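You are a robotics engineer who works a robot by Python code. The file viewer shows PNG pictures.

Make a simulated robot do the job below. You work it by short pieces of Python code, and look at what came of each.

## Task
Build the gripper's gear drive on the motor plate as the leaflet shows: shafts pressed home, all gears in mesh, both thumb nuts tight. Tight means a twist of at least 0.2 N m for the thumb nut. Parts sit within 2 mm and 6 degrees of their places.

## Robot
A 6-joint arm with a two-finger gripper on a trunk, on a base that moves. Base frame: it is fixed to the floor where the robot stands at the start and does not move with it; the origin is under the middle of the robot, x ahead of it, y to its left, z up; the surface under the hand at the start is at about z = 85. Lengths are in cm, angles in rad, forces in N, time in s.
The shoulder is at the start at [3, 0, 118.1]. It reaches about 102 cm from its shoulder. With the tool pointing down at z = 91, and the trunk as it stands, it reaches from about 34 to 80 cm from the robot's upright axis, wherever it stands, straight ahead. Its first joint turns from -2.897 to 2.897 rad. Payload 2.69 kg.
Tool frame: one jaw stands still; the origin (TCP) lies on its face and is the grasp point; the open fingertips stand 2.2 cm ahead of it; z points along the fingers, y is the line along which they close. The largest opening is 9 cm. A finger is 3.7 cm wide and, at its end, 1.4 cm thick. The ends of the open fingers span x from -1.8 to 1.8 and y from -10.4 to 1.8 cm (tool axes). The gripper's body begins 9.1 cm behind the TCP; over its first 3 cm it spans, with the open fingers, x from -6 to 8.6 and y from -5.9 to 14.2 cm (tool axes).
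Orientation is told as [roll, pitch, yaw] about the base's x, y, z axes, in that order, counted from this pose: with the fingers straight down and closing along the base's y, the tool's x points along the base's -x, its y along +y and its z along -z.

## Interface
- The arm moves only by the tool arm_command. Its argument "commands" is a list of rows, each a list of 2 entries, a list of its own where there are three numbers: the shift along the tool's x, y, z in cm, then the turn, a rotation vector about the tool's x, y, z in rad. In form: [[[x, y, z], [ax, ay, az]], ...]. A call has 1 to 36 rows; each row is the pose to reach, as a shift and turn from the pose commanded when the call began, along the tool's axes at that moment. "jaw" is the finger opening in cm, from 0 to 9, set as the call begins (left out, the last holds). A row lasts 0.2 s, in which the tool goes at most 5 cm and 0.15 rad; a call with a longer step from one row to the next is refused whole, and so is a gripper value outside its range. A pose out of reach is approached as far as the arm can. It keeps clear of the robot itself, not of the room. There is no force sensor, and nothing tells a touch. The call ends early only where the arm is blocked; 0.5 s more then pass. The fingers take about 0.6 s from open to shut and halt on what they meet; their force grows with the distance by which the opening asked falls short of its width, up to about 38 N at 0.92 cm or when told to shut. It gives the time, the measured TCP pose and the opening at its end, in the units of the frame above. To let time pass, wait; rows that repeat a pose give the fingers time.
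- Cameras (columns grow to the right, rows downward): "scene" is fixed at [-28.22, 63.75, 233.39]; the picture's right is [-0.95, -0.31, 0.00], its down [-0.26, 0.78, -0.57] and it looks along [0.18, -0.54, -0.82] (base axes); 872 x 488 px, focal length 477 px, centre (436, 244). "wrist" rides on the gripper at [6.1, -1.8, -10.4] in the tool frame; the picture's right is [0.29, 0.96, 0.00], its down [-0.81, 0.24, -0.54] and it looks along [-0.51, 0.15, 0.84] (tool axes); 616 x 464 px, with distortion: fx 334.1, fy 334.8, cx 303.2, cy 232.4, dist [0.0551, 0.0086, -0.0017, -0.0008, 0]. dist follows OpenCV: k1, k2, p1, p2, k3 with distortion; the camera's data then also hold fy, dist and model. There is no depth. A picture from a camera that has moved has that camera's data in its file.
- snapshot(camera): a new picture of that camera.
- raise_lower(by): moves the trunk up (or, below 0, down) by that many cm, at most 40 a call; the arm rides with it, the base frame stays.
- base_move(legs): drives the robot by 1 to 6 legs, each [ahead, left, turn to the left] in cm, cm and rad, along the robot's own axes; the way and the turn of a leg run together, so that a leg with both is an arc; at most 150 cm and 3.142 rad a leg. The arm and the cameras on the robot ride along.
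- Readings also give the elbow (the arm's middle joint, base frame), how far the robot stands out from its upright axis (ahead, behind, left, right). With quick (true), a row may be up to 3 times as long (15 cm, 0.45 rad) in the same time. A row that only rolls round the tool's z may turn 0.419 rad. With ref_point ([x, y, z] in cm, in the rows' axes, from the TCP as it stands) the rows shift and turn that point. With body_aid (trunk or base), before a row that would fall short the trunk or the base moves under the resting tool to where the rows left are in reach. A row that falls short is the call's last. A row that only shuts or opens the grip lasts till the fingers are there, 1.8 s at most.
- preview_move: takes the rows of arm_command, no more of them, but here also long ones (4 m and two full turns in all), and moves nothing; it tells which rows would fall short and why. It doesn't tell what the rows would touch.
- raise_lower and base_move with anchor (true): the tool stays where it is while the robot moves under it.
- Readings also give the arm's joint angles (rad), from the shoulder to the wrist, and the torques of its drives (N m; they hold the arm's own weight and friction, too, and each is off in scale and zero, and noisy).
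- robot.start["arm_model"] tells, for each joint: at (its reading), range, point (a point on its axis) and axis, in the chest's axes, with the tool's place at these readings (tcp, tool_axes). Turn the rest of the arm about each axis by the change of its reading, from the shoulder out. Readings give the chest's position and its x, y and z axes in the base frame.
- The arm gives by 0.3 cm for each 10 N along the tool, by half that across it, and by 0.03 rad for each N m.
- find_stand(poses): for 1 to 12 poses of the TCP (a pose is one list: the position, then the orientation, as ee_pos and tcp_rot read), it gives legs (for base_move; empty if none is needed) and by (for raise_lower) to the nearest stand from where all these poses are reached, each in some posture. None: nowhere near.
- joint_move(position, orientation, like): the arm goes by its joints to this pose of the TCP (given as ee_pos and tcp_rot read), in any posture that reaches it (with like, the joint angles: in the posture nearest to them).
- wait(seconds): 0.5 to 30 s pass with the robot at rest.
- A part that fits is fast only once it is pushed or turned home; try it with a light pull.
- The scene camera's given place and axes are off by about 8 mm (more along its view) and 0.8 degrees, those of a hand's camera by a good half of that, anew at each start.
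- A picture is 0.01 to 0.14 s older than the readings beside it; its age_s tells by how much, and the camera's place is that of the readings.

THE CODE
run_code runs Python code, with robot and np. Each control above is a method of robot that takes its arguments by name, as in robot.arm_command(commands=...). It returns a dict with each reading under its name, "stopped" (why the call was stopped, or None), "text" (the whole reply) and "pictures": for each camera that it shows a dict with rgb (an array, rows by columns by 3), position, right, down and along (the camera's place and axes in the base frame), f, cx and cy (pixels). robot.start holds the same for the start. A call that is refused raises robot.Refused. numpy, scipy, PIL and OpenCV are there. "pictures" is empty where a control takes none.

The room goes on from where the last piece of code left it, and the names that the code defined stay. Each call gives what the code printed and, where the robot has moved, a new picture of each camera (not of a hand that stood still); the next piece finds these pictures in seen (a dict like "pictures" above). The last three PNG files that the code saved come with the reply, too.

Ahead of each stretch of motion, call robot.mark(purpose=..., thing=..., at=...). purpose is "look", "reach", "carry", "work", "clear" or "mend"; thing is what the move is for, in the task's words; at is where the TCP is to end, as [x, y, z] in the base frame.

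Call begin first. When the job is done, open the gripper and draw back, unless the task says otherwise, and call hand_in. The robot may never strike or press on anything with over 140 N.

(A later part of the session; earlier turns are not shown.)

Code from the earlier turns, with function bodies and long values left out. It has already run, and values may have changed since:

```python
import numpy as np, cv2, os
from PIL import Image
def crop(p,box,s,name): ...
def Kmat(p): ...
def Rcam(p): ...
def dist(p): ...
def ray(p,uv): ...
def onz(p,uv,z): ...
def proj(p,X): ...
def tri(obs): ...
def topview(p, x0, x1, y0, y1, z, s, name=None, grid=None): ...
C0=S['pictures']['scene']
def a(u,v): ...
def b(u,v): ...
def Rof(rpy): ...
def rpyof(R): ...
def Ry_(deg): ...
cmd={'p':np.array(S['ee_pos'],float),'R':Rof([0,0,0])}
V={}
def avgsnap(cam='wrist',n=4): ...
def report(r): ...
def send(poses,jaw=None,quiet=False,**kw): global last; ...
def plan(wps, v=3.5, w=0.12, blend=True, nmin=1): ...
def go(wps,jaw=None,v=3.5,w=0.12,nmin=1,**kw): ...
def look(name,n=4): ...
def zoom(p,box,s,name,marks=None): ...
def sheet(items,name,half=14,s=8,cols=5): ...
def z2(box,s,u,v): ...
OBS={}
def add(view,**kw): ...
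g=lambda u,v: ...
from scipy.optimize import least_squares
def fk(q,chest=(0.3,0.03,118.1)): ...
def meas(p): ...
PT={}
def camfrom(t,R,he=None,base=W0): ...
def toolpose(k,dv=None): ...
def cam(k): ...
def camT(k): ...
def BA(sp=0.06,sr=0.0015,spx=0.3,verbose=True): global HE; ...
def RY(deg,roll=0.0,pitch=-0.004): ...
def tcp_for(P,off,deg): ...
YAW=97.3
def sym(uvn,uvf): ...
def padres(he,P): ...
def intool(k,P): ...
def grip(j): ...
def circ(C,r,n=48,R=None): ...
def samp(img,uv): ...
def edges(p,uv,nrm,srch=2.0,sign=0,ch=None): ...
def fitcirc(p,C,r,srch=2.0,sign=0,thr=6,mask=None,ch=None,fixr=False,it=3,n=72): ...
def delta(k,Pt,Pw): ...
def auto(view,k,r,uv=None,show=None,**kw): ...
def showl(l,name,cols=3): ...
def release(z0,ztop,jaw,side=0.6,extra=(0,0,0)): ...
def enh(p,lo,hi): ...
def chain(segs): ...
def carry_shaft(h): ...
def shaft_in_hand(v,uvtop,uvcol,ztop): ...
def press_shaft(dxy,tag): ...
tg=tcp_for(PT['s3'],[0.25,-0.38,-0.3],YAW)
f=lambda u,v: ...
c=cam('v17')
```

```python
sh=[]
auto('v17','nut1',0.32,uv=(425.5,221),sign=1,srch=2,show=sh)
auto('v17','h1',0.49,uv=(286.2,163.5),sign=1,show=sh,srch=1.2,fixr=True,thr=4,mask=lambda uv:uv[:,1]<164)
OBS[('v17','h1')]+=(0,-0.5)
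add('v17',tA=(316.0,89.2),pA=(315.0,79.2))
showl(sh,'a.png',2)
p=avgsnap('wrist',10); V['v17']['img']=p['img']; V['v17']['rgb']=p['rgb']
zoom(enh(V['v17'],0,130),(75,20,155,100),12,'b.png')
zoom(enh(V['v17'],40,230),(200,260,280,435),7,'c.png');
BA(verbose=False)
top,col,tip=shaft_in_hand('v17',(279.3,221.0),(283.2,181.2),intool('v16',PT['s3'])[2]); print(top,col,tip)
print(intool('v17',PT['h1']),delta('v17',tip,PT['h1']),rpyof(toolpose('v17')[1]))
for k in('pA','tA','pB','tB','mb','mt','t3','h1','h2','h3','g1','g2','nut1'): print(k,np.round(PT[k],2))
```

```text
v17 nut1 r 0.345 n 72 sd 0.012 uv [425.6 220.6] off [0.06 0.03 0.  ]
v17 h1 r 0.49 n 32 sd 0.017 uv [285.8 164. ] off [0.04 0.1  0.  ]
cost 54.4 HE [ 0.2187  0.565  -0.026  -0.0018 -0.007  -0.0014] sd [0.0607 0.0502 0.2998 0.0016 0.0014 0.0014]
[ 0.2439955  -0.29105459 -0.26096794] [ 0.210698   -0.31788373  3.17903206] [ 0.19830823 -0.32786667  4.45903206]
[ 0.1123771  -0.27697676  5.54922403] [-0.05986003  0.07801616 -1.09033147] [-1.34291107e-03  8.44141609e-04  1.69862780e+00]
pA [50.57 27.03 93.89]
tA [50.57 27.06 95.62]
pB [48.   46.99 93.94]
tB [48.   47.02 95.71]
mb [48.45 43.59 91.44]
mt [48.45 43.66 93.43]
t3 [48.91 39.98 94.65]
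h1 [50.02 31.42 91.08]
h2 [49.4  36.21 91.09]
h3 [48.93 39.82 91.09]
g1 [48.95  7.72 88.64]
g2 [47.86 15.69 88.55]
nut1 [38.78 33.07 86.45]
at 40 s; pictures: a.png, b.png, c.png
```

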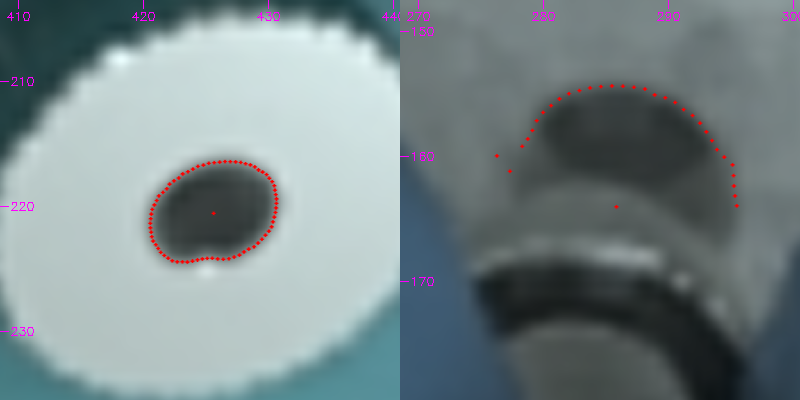

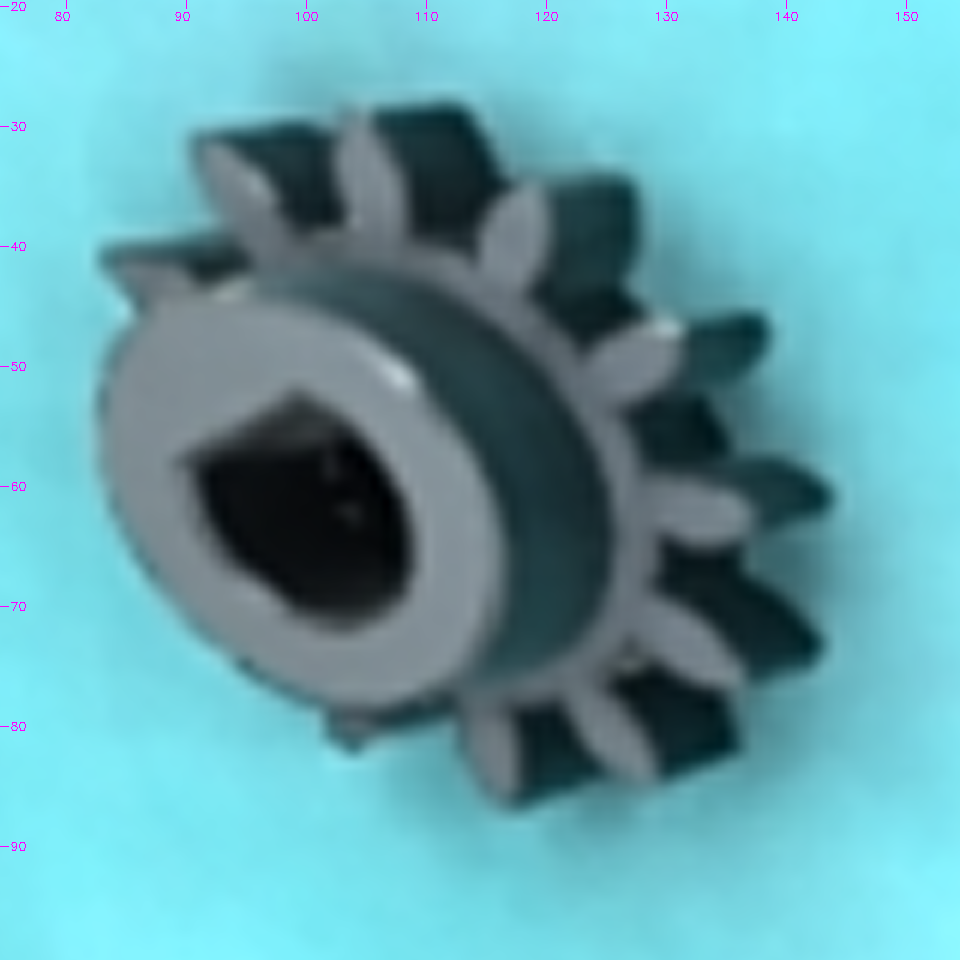

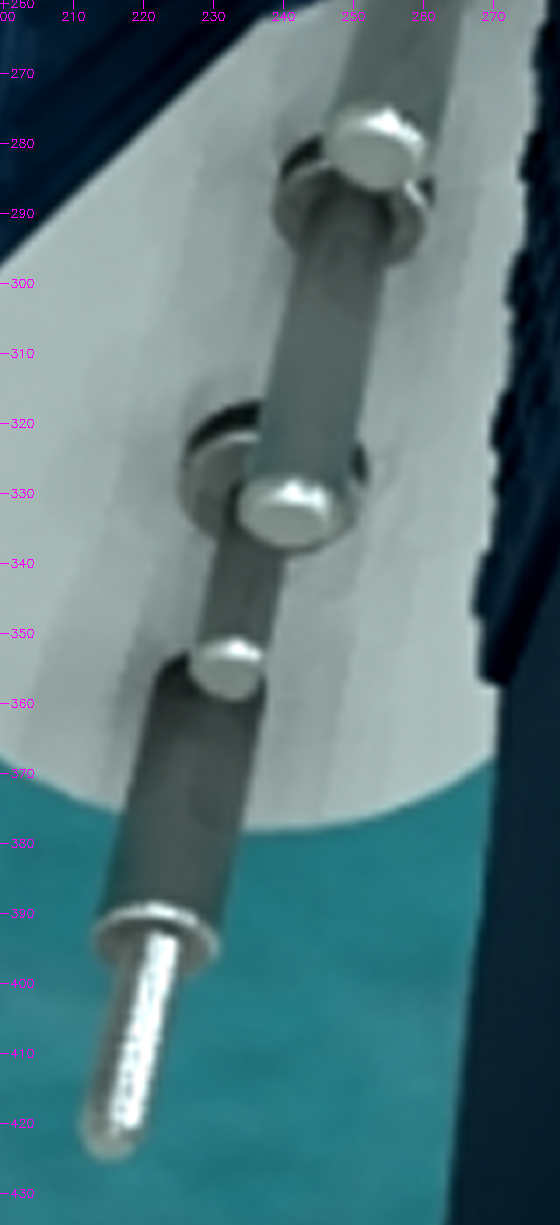

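```python
f=lambda u,v:z2((200,260),7,u,v)
add('v17',t2=f(375,157),t3=f(286,521),mt=f(227,678),pB=f(156,945),tB=f(109,1142))
press_shaft((-0.07,0.07),'v18')
```

```text
t 41.3 ee [49.54, 31.63, 95.05] rot [-0.005, 0.0, 1.697] w 0.78 | cmd [49.51 31.67 94.7 ] err [ 0.03 -0.04  0.35] [ 0.0006 -0.005  -0.0012] stopped None
   q [-0.599, 0.717, 0.0, 1.761, -0.003, 0.656, -1.098] tau [-0.76, -20.84, 0.19, -4.8, -0.03, 0.26, -0.03] chest [0.31, 0.14, 118.12]
t 42.4 ee [49.49, 31.7, 94.49] rot [-0.005, 0.002, 1.697] w 0.78 | cmd [49.51 31.67 93.35] err [-0.02  0.03  1.14] [-0.0014 -0.0052 -0.0012] stopped None
   q [-0.599, 0.735, 0.0, 1.751, -0.007, 0.651, -1.093] tau [-1.7, -11.96, 0.06, -2.07, 0.27, -0.55, -0.04] chest [0.11, 0.0, 118.11]
v18a cam in tool [  6.13  -1.95 -10.3 ]
t 43.3 ee [49.49, 31.71, 94.51] rot [0.001, 0.003, 1.698] w 0.78 | cmd [49.51 31.67 94.75] err [-0.02  0.04 -0.24] [-0.0031  0.0006 -0.0002] stopped None
   q [-0.599, 0.726, 0.0, 1.759, -0.005, 0.653, -1.094] tau [-2.88, -29.33, -0.02, -7.07, 0.21, 0.35, 0.05] chest [0.4, 0.23, 118.02]
v18b cam in tool [  6.21  -1.98 -10.46]
at 43 s; pictures: scene, wrist, a.png
```

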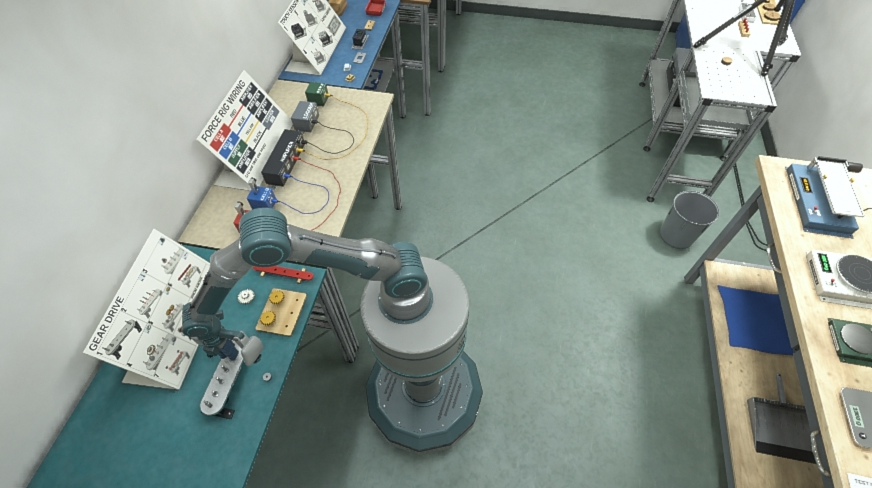

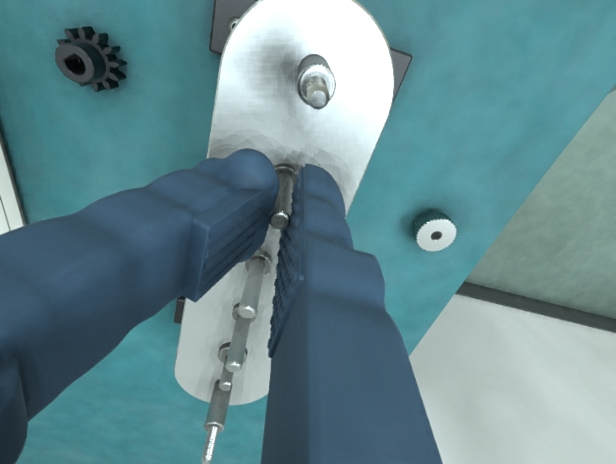

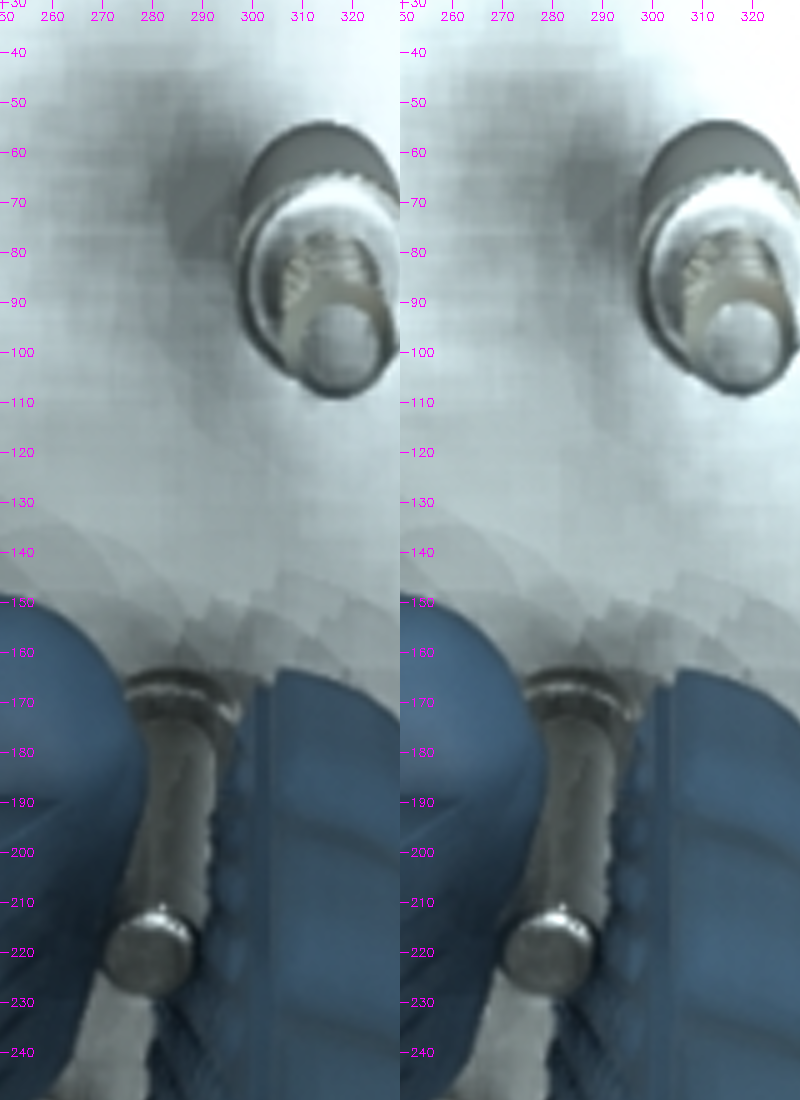

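```python
p=avgsnap('wrist',10); V['v18b']['img']=p['img']; V['v18b']['rgb']=p['rgb']
auto('v18b','nut1',0.33,uv=(436,236),sign=1,srch=2)
add('v18b',tA=(317.8,98.3),pA=(315.9,85.0))
OBS.pop(('v0','pin'));OBS.pop(('v1','pin'))
add('v0',pin=(462.2,255.1)); add('v1',pin=(264.0,333.4)); add('v17',pin=(99.4,61.2)); add('v18b',pin=(74.5,62.0))
BA(verbose=False); print(PT['pin'])
def tv(view,C,half,s,lo=0,hi=255,marks=None):
    c=cam(view); c['rgb']=enh(V[view],lo,hi)['rgb']
    im=topview(c,C[0]-half,C[0]+half,C[1]-half,C[1]+half,C[2],s)
    for m in (marks or []):
        for X in np.atleast_2d(m): cv2.circle(im,(int(round((C[1]+half-X[1])*s*16)),int(round((C[0]+half-X[0])*s*16))),20,(255,0,0),-1,cv2.LINE_AA,4)
    return im
P=PT['pin']
ims=[tv(v,P+[0,0,dz],1.8,160,0,130,[circ(P,0.8),P]) for dz in(0,-1.0) for v in('v17','v18b')]
showl(ims,'a.png',2)
ims=[tv(v,PT['mt'],0.8,300,60,220,[circ(PT['mt'],0.3,16)]) for v in('v12','v8','v9','v14','v15b','v17')]
showl(ims,'b.png',3)
```

```text
v18b nut1 r 0.344 n 72 sd 0.013 uv [435.9 235.3] off [-0.1   0.02  0.  ]
cost 60.8 HE [ 0.2187  0.5714 -0.0236 -0.0016 -0.0069 -0.0018] sd [0.059  0.0489 0.2997 0.0015 0.0012 0.0014]
[60.42546246 31.81551394 87.16583556]
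at 43 s; pictures: a.png, b.png
```

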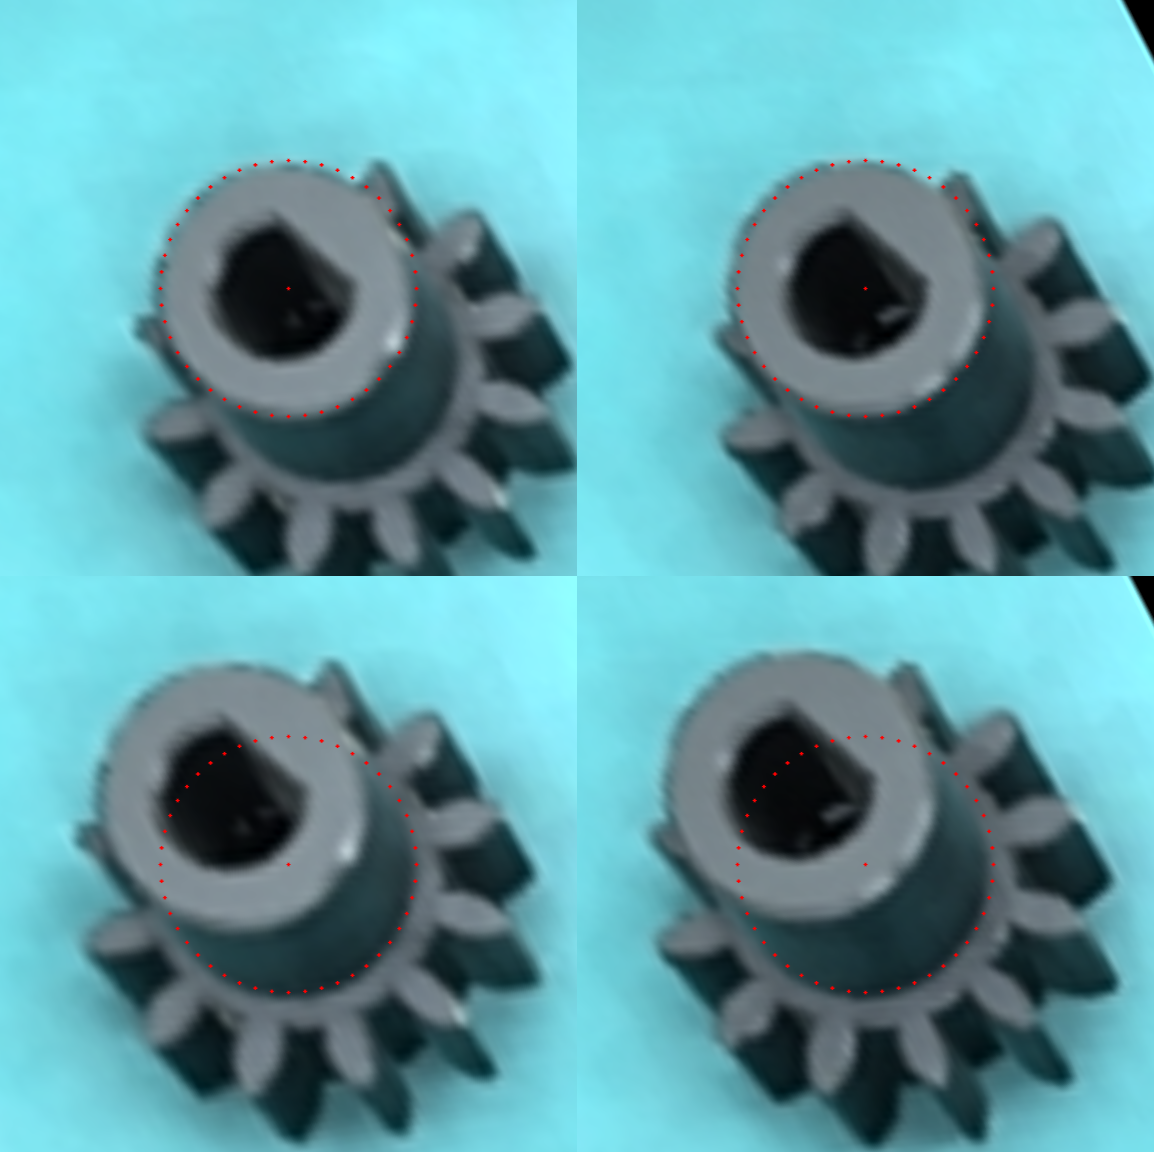

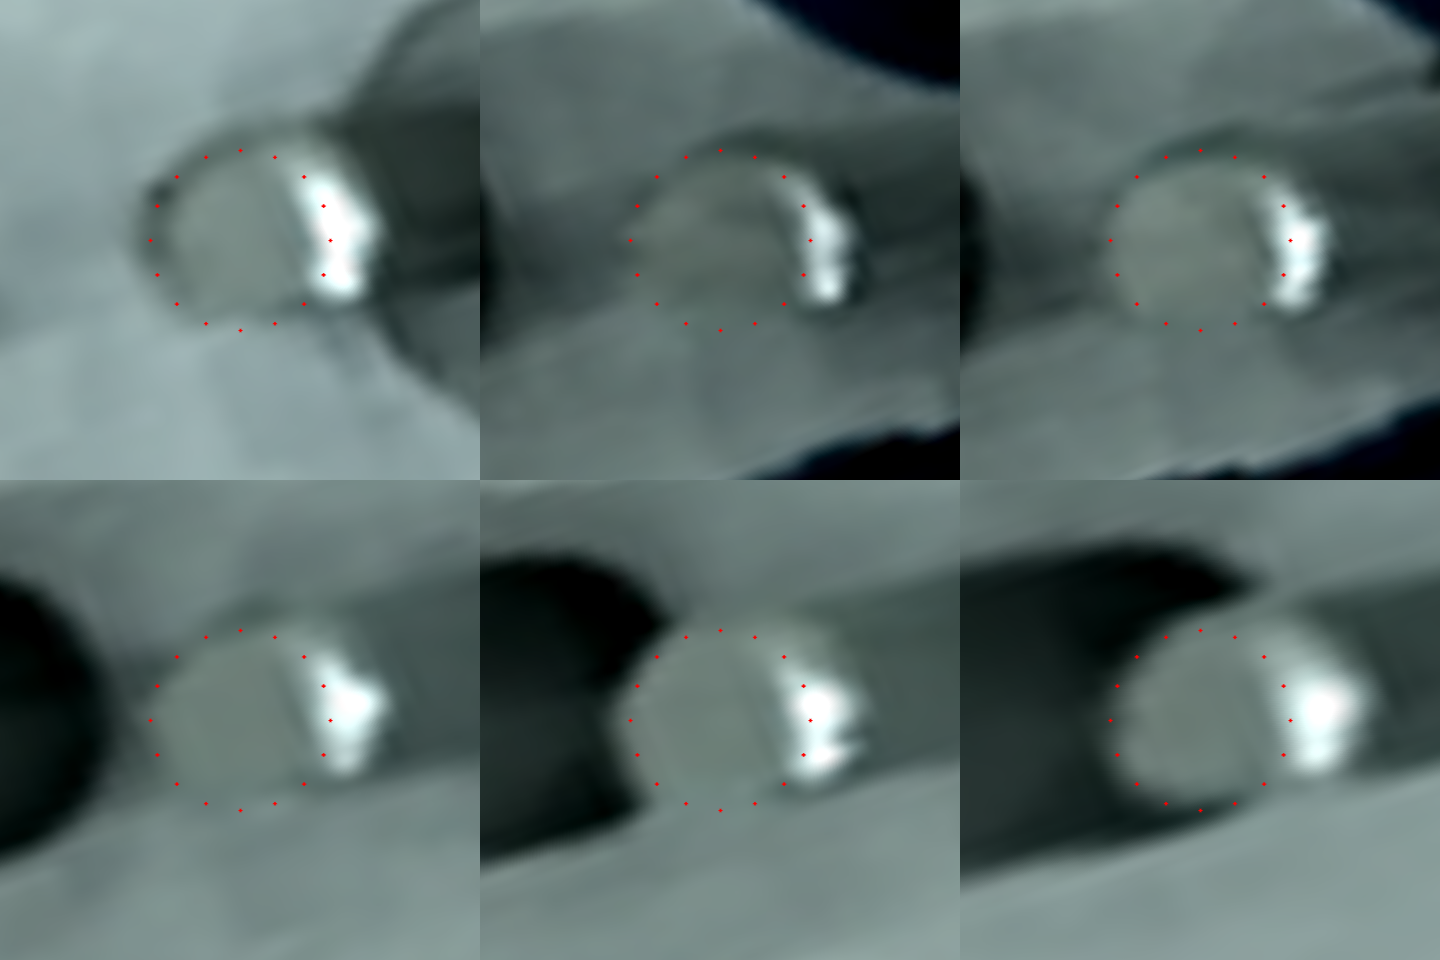

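```python
ims=[zoom(enh(V[v],10,140),(110,105,310,310),3,None) for v in('v2','v12','v3','v4','v18b')]
showl(ims[:4],'a.png',2)
zoom(enh(V['v18b'],10,140),(170,135,350,310),6,'b.png')
ims=[tv(v,PT['mb'],1.1,260,20,200,[circ(PT['mb'],0.4,16),circ(PT['mb'],0.9,16)]) for v in('v12','v14')]
showl(ims,'c.png',2)
# leaflet: 4 corners in the scene picture, rectangle fit
LL=onz(cam('v12'),(49,96),85.3); print('lower-left',LL, 'lower-right',onz(cam('v1'),(75,204),85.3))
off=LL-onz(C0,a(547,848),85.3)
cs=[a(547,848),a(795,272),a(420,43),a(65,662)]
P0=onz(C0,cs[0],85.3);P1=onz(C0,cs[1],85.3); e=(P1-P0)/np.linalg.norm(P1-P0); n=np.array([-e[1],e[0],0])
def rr(x):
    up=x[0]*(np.cos(x[1])*n+np.sin(x[1])*np.array([0,0,1.])); return np.r_[proj(C0,P1+up)[0]-cs[2],proj(C0,P0+up)[0]-cs[3]]
s=least_squares(rr,[30,0.8]); print(np.linalg.norm(P1-P0),s.x,np.degrees(s.x[1]),s.fun,n,off)
```

```text
lower-left [63.36319492 45.38125729 85.3       ] lower-right [71.80720699  4.2808196  85.3       ]
42.32705830972318 [29.75524672  1.0179369 ] 58.3234881398124 [ 0.04844528 -0.16334902 -0.05774448  0.25351429] [0.98065472 0.19574556 0.        ] [ 3.28870944e-01  2.31540136e+00 -1.42108547e-14]
at 43 s; pictures: a.png, b.png, c.png
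```

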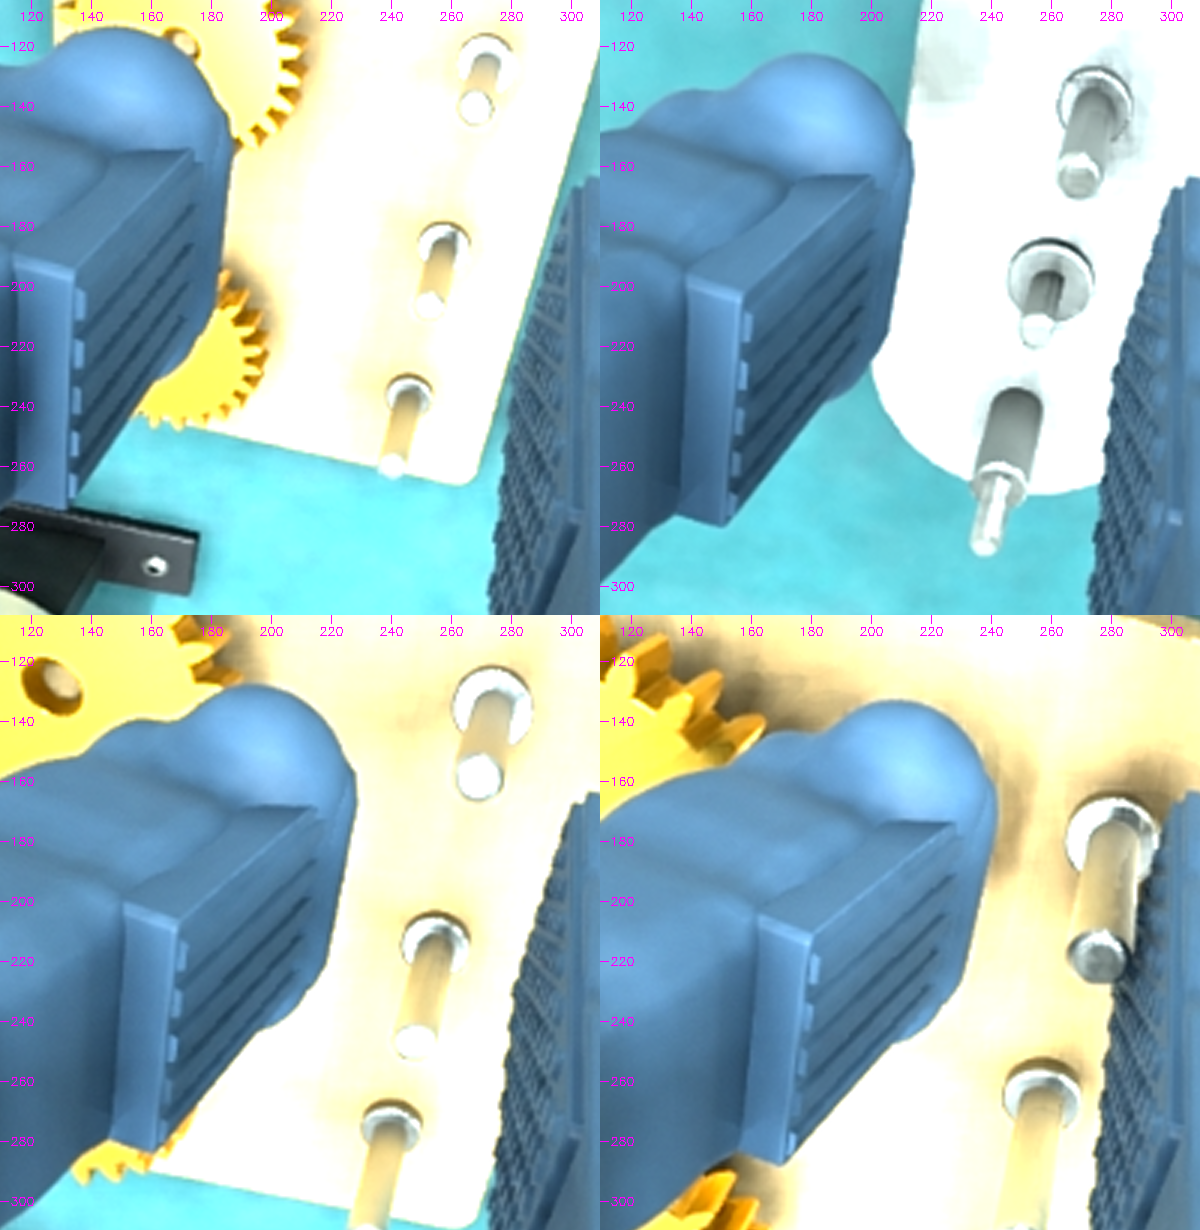

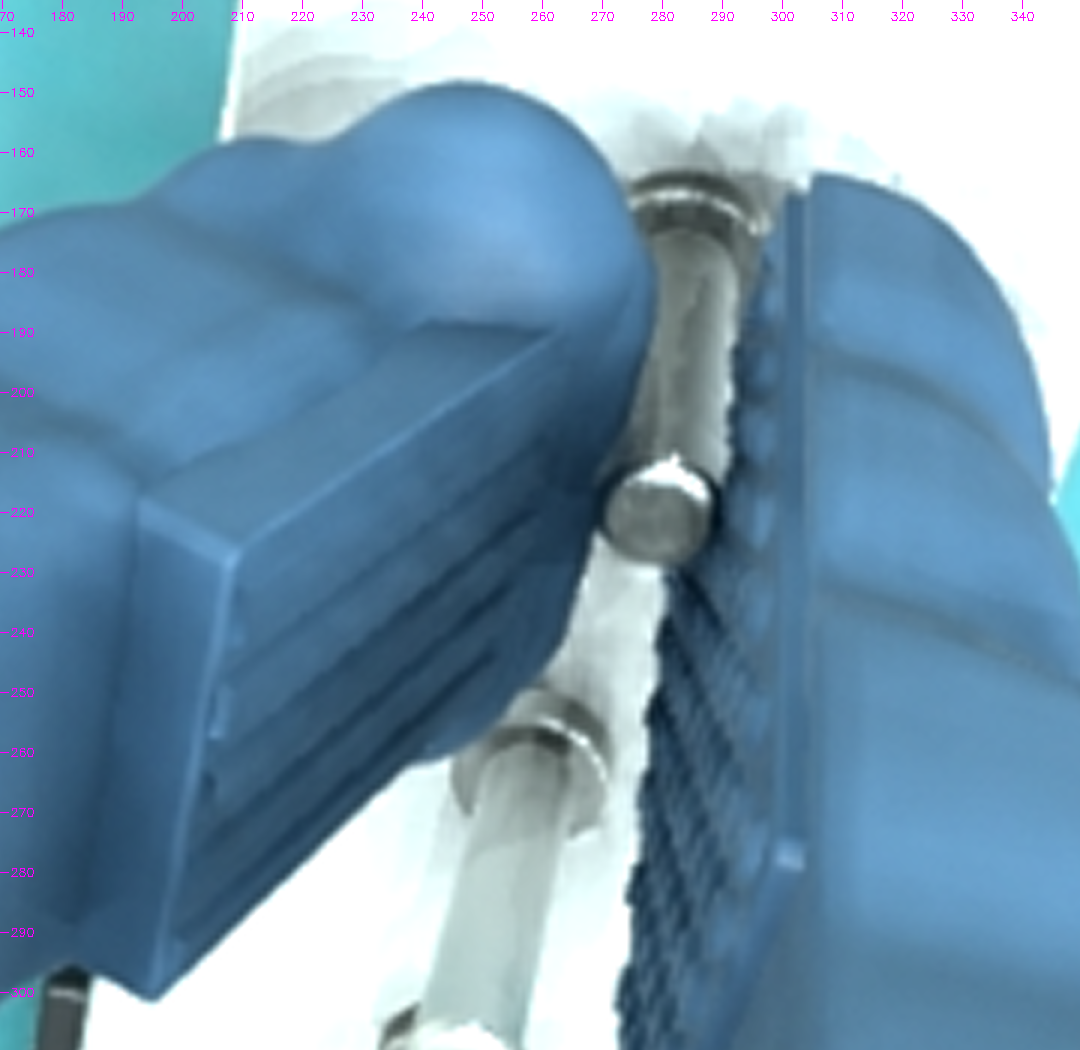

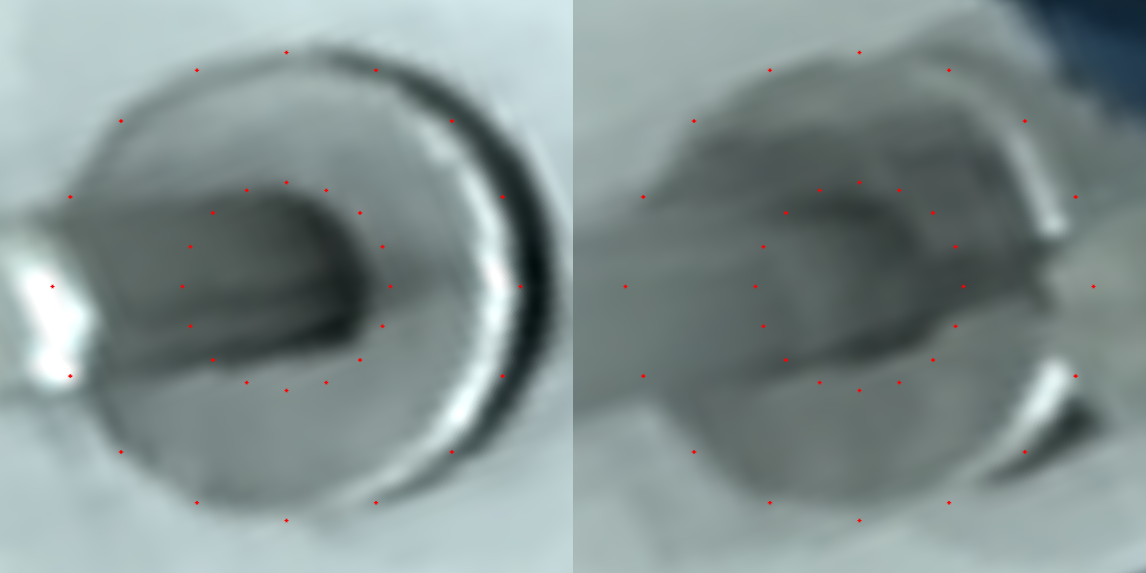

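```python
cT=camT('v18b')
D={3.95:dict(A=(133.5,194.5),B=(131.5,274),C=(174,155),L=[(186.5,158),(181.5,203)]),
3.0:dict(A=(157.5,202.5),B=(151,279.5),C=(200,163),L=[(214,165),(206.5,213)]),
2.5:dict(A=(168.5,207),B=(161,283),C=(214.5,168.5),L=[(228.5,170),(219.3,218)]),
1.97:dict(A=(180.5,211.5),B=(170.5,288),C=(228,173.5),L=[(242,175),(231.5,222)]),
0.78:dict(A=(209,226.5),B=(195,301.5),C=(263,189.5),L=[(277.3,190),(264.5,236)])}
ks=list(D)
def fing(P,th,pv):
    P=np.atleast_2d(P).astype(float).copy(); c_,s_=np.cos(th),np.sin(th); y=P[:,1]-pv[0]; z=P[:,2]-pv[1]
    P[:,1]=pv[0]+c_*y+s_*z; P[:,2]=pv[1]-s_*y+c_*z; return P
def rr(x):
    w,ya,za,yc,zc,py,pz=x[:7]; th=np.r_[0,x[7:]]; o=[]
    for k,t in zip(ks,th):
        o.append((proj(cT,fing([[w,ya,za],[-w,ya,za],[w,yc,zc]],t,(py,pz)))-[D[k]['A'],D[k]['B'],D[k]['C']]).ravel())
    return np.concatenate(o)
s=least_squares(rr,[1.3,-4,-2.7,-4,0.1,-4,-8,.1,.15,.2,.3]); print(np.round(s.x,3),np.round(s.fun,1))
FX=s.x.copy(); th=np.r_[0,FX[7:]]; pv=FX[5:7]
def r2(x):
    o=[]
    for k,t in zip(ks,th):
        Cc=fing([0,x[0],x[1]],t,pv)[0]
        for uv in D[k]['L']:
            d=ray(cT,uv)[1:]; d=d/np.linalg.norm(d); v=Cc[1:]-cT['position'][1:]
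            o.append(-(v[0]*d[1]-v[1]*d[0])-x[2])
    return o
s=least_squares(r2,[-4.7,1,0.7]); print(np.round(s.x,3),np.round(s.fun,3))
for k,t in zip(ks,th): print(k,round(t,3),np.round(fing([[0,s.x[0],s.x[1]],[0,FX[3],FX[4]],[0,FX[1],FX[2]]],t,pv)[:,1:],2).tolist())
# silhouette of the tip ball
sil=[(228,156.5),(236,150.5),(247,148),(258,150.5),(267,157),(273,167),(276,173)]
def r3(x):
    v=x[:3]-cT['position']; return [np.linalg.norm(np.cross(v,ray(cT,uv)))-x[3] for uv in sil]+[(x[0]+x[3]-1.85)*0.3]
s3=least_squares(r3,[1,-1.5,1,0.9]); print(np.round(s3.x,2),np.round(s3.fun,3))
```

```text
[ 1.352 -4.228 -2.652 -4.189  0.34  -4.767 -8.384  0.102  0.158  0.214
  0.365] [ 0.6  0.3 -0.2 -0.4 -0.1 -0.7 -0.6 -0.1 -0.1  0.2  0.5  0.2  0.1 -0.1
 -0.   0.6 -0.2 -0.1 -0.4  0.2  0.3 -0.1 -0.1  0.3 -0.1 -0.3  0.4 -0.2
 -0.1  0.3]
[ 27.958  10.061 -33.126] [-0.004 -0.    -0.004  0.008  0.01   0.006 -0.003 -0.017 -0.003  0.007]
3.95 0.0 [[27.96, 10.06], [-4.19, 0.34], [-4.23, -2.65]]
3.0 0.102 [[29.67, 6.63], [-3.3, 0.24], [-3.65, -2.74]]
2.5 0.158 [[30.45, 4.69], [-2.83, 0.14], [-3.33, -2.81]]
1.97 0.214 [[31.13, 2.69], [-2.35, 0.02], [-3.02, -2.9]]
0.78 0.365 [[32.38, -2.83], [-1.12, -0.44], [-2.22, -3.22]]
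[ 0.83 -1.74  1.36  1.03] [-0.01   0.004  0.012  0.004 -0.009 -0.027  0.025  0.001]
at 43 s; pictures: none, as the robot has not moved
```

```python
# automatic silhouette of the thumb: dark/blue mask edges along rays from a seed
def thumb_edge(v,seed,angs):
    p=V[v]; out=[]
    for a_ in np.radians(angs):
        n=np.array([np.cos(a_),-np.sin(a_)]); ts=np.arange(12,45,0.1); G=np.array(seed)+ts[:,None]*n
        I=samp(p['img'],G[None])[0]; b_=(I[:,2]-I[:,1])/(I.sum(1)+1)*100; L=I.sum(1)
        g=np.abs(L[10:]-L[:-10]); j=np.argmax(g>0.7*g.max()); j=j+np.argmax(g[j:j+15]); out.append(G[j+5])
    return np.array(out)
seeds={3.95:('v2',(153,145)),3.0:('v12',(180,152)),2.5:('v3',(195,158)),1.97:('v4',(211,163)),0.78:('v18b',(247,177))}
E={k:thumb_edge(v,sd,[20,35,50,65,80,95,110]) for k,(v,sd) in seeds.items()}
def r3(x):
    o=[]
    for k,t in zip(ks,th):
        v=fing(x[:3],t,pv)[0]-cT['position']; o+=[np.linalg.norm(np.cross(v,ray(cT,uv)))-x[3] for uv in E[k]]
    return o
s3=least_squares(r3,[0.8,-5.4,1.8,1.0],loss='soft_l1',f_scale=0.02); print(np.round(s3.x,2),np.round(s3.fun,2))
for k,t in zip(ks,th):
    Cc=fing(s3.x[:3],t,pv)[0]; o=[]
    for uv in D[k]['L']:
        d=ray(cT,uv)[1:]; d=d/np.linalg.norm(d); v=Cc[1:]-cT['position'][1:]; o.append(round(v[0]*d[1]-v[1]*d[0],2))
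    print(k,np.round(Cc,2),o)
for uv in [(305,163.2),(300.5,167)]:
    d=ray(cT,uv);o=cT['position']
    print([np.round(o+d*(x-o[0])/d[0],2) for x in(1.4,1.6,1.85)])
showl([zoom(V[v],(int(sd[0])-50,int(sd[1])-50,int(sd[0])+50,int(sd[1])+50),4,None,[E[k]]) for k,(v,sd) in seeds.items()],'a.png')
```

```text
[ 1.66 -4.73  0.12  0.88] [-0.05 -0.04  0.14  0.13 -0.02 -0.    0.    0.13  0.35 -0.02 -0.02 -0.
 -0.01 -0.    0.   -0.01 -0.02 -0.01 -0.01 -0.    0.34 -0.08 -0.   -0.01
 -0.    0.    0.    0.01  0.08  0.02  0.02  0.01  0.01  0.   -0.01]
3.95 [ 1.66 -4.73  0.12] [np.float64(-0.98), np.float64(-0.98)]
3.0 [ 1.66 -3.87  0.07] [np.float64(-1.01), np.float64(-1.02)]
2.5 [ 1.66 -3.4   0.01] [np.float64(-1.04), np.float64(-1.04)]
1.97 [ 1.66 -2.93 -0.08] [np.float64(-1.04), np.float64(-1.02)]
0.78 [ 1.66 -1.7  -0.45] [np.float64(-1.04), np.float64(-1.05)]
[array([1.4 , 0.33, 2.86]), array([1.6 , 0.26, 2.32]), array([1.85, 0.19, 1.65])]
[array([1.4 , 0.14, 2.31]), array([1.6 , 0.08, 1.79]), array([1.85, 0.01, 1.15])]
at 43 s; pictures: a.png
```

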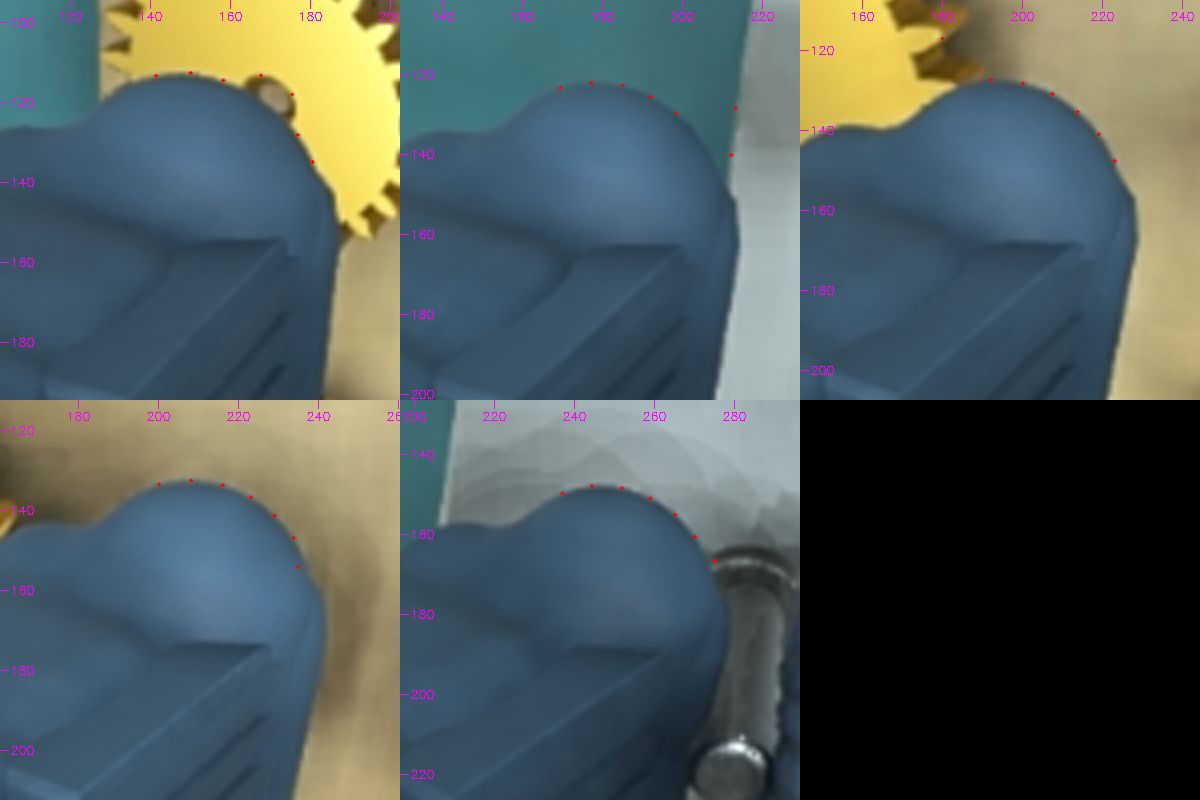

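```python
c=cT
for w_,n_,f_ in [(0.78,(278.3,181),(262.5,242)),(1.97,(242,168),(230.5,227)),(2.5,(228.8,163),(218.5,221)),(3.95,(187,148),(181,207))]:
    print(w_,sym(n_,f_))
# ellipsoid silhouette ends (near top, far bottom)
print('ball ends',sym((247,148),(238,262)),sym((195,127.5),(197,243)))
print('static tip',sym((300.5,168),(279.5,230)))
sc=avgsnap('scene',8)
zoom(sc,(175,300,275,380),12,'a.png');
```

```text
0.78 (array([ 1.36, -0.64,  0.53]), array([ 0.6,  0.2, -0.7, -0.2]))
1.97 (array([ 1.29, -1.99,  0.92]), array([ 0.5,  0.1, -0.5, -0.1]))
2.5 (array([ 1.26, -2.49,  1.09]), array([ 0.3,  0.1, -0.3, -0.1]))
3.95 (array([ 1.25, -4.04,  1.39]), array([ 0.3,  0. , -0.3, -0. ]))
ball ends (array([ 2.35, -1.7 ,  0.19]), array([ 7.2,  1.6, -8.8, -2. ])) (array([ 2.34, -3.47,  0.72]), array([ 7.8,  1. , -9.5, -1.3]))
static tip (array([1.51, 0.08, 1.93]), array([-0.7, -0.2,  0.8,  0.2]))
at 43 s; pictures: a.png
```

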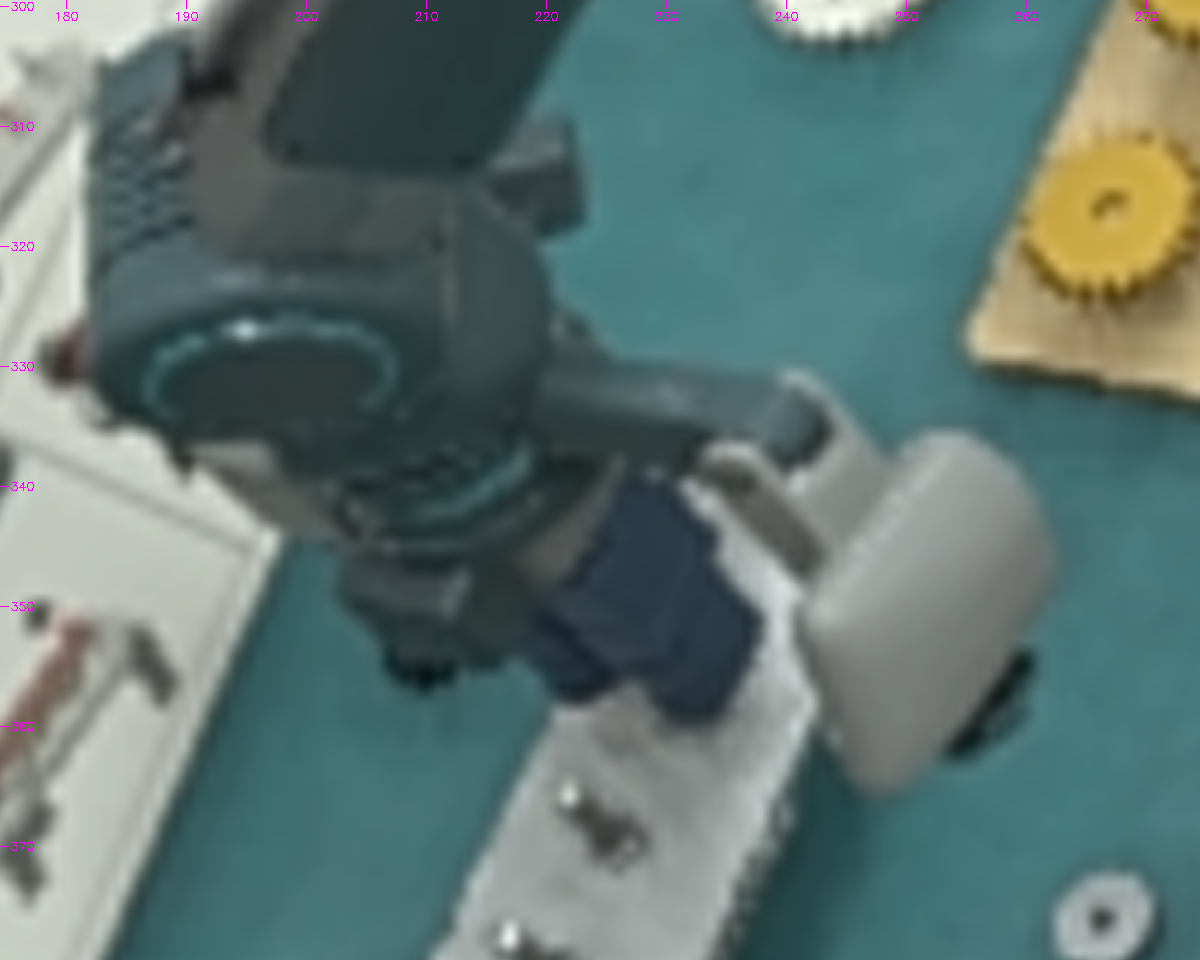

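```python
robot.mark(purpose='clear',thing='third shaft',at=[49.0,31.6,98.6])
release(94.5,98.6,3.8,0.6)
look('v19')
PADY=0.05
YP=63.0
tg=tcp_for(PT['pin'],[0,PADY-1.37-0.45,4.6],YP)
robot.mark(purpose='reach',thing='pinion',at=list(tcp_for(PT['pin'],[0,PADY-1.37,0.3],YP)))
go([([55,32.3,98.6],RY(78,0,0)),(tg+[0,0,3],RY(YP,0,0)),(tg,None)],v=3)
look('v20'); c=cam('v20')
zoom(enh(c,0,150),(190,110,330,250),7,'a.png',[proj(c,circ(PT['pin'],0.8))]);
c=cam('v19')
zoom(c,(200,40,350,400),3.5,'b.png',[proj(c,[PT[k] for k in('h1','t3','mt','pA','tA','pB','tB')])]);
```

```text
t 45.1 ee [48.86, 31.55, 98.62] rot [0.001, 0.003, 1.698] w 3.81 | cmd [48.92 31.6  98.6 ] err [-0.06 -0.05  0.02] [-0.0031  0.0006 -0.0002] stopped None
   q [-0.606, 0.646, 0.0, 1.772, -0.005, 0.723, -1.089] tau [-0.75, -24.78, 0.08, -6.48, -0.02, 0.01, -0.03] chest [0.24, 0.15, 118.08]
v19 cam in tool [  6.09  -1.91 -10.51]
t 47.2 ee [59.05, 32.62, 91.78] rot [0.0, 0.002, 1.099] w 3.81 | cmd [58.85 32.62 91.77] err [0.2  0.   0.01] [-0.0018  0.0009 -0.0006] stopped None
   q [-0.529, 0.927, 0.0, 1.419, 0.0, 0.792, -0.571] tau [-0.99, -29.85, 0.11, -6.87, -0.01, 0.0, -0.03] chest [0.48, 0.17, 118.13]
v20 cam in tool [  6.25  -1.8  -10.47]
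at 47 s; pictures: scene, wrist, a.png, b.png
```

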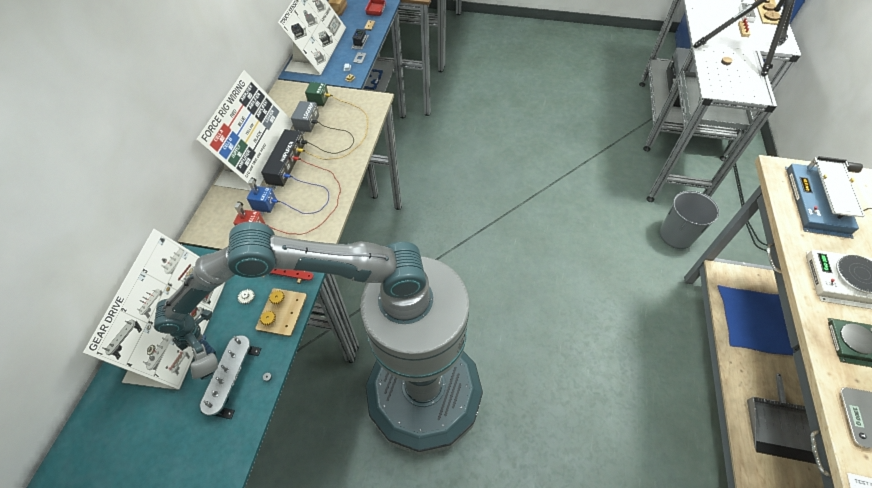

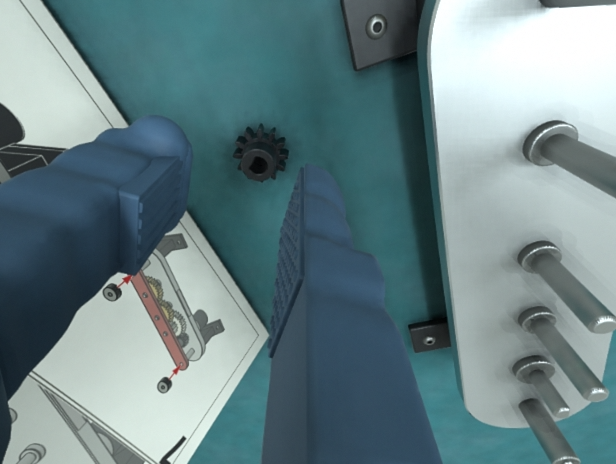

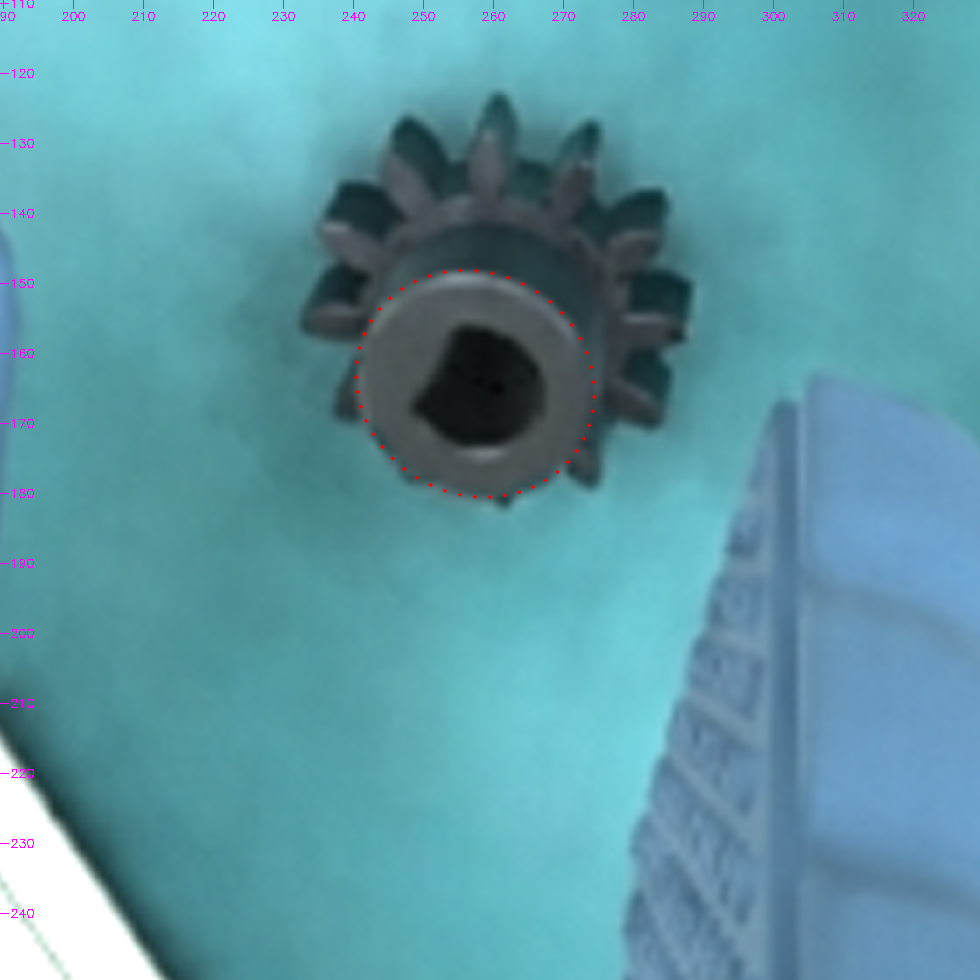

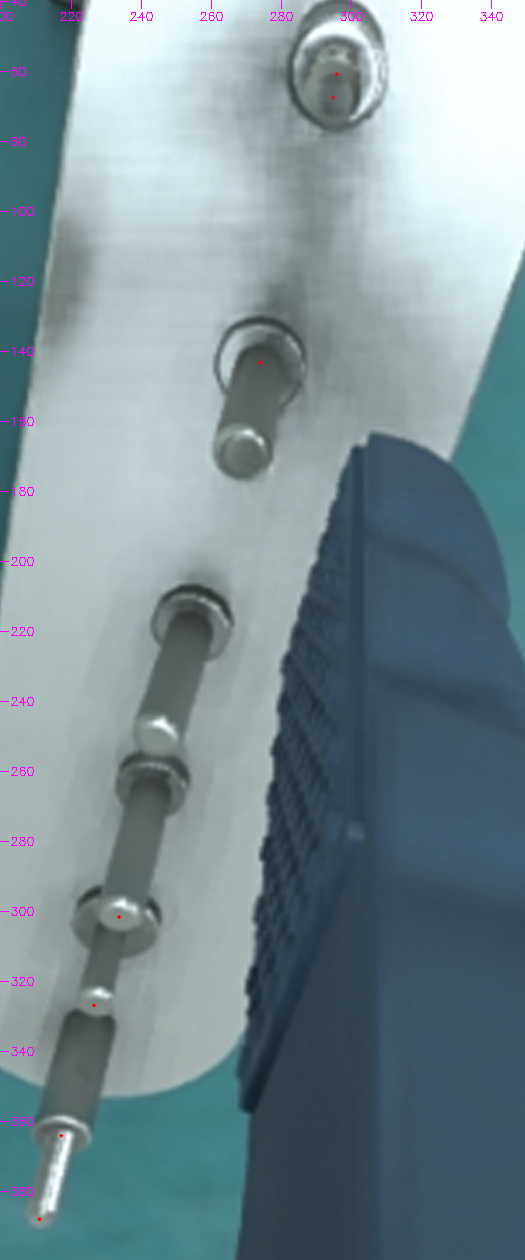

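```python
p=avgsnap('wrist',10); V['v20']['img']=p['img']; V['v20']['rgb']=p['rgb']
f=lambda u,v:z2((200,40),3.5,u,v)
add('v19',t1=f(242,454),t2=f(156,738),t3=f(119,917),mt=f(95,1005),pB=f(62,1137),tB=f(40,1219),tA=(295.8,67.5),pA=(295.8,60))
add('v20',pin=(257.8,164.8),scrA2=(376.5,26.5))
c=cam('v20')
zoom(c,(495,230,616,440),6,'a.png',[proj(c,[PT[k] for k in('h2','h3','t3','mt','mb')])])
zoom(c,(505,100,616,200),8,'b.png',[proj(c,[PT[k] for k in('h1',)])])
def phase(c,C,N,r0,r1,mask=None,ch=None,show=False):
    A=np.linspace(0,2*np.pi,N*24,endpoint=False); rs=np.linspace(r0,r1,7)
    X=np.array([[C+np.array([r*np.cos(a_),r*np.sin(a_),0]) for a_ in A] for r in rs]); uv=proj(c,X.reshape(-1,3)).reshape(len(rs),len(A),2)
    I=samp(c['img'],uv)@np.array(ch if ch is not None else [1,1,1],np.float32); s_=I.mean(0)
    out=[]
    for k in range(N):
        idx=(np.arange(24)+k*24)%len(A); z=((s_[idx]-s_[idx].mean())*np.exp(1j*N*A[idx])).mean()
        out.append((round(np.degrees(A[idx].mean())),round(float(np.degrees(np.angle(z))/N),1),round(float(abs(z)),1)))
    return out
P=onz(c,(257.8,164.8),PT['pin'][2])
print(phase(c,P-[0,0,1.0],12,1.05,1.25,ch=[1,0,0]))
showl([tv('v20',P+[0,0,dz],1.8,160,0,130,[circ(P,0.8),P,circ(P,1.4,12)]) for dz in(0,-1.0)],'c.png',2)
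```

```text
[(14, -5.8, 1.9), (44, -10.4, 0.5), (74, 4.4, 0.5), (104, 7.3, 3.2), (134, 6.7, 4.2), (164, -8.2, 5.4), (194, -8.4, 6.4), (224, -9.4, 4.3), (254, -12.6, 6.9), (284, -13.6, 8.5), (314, -13.2, 8.5), (344, -9.9, 3.8)]
at 47 s; pictures: a.png, b.png, c.png
```

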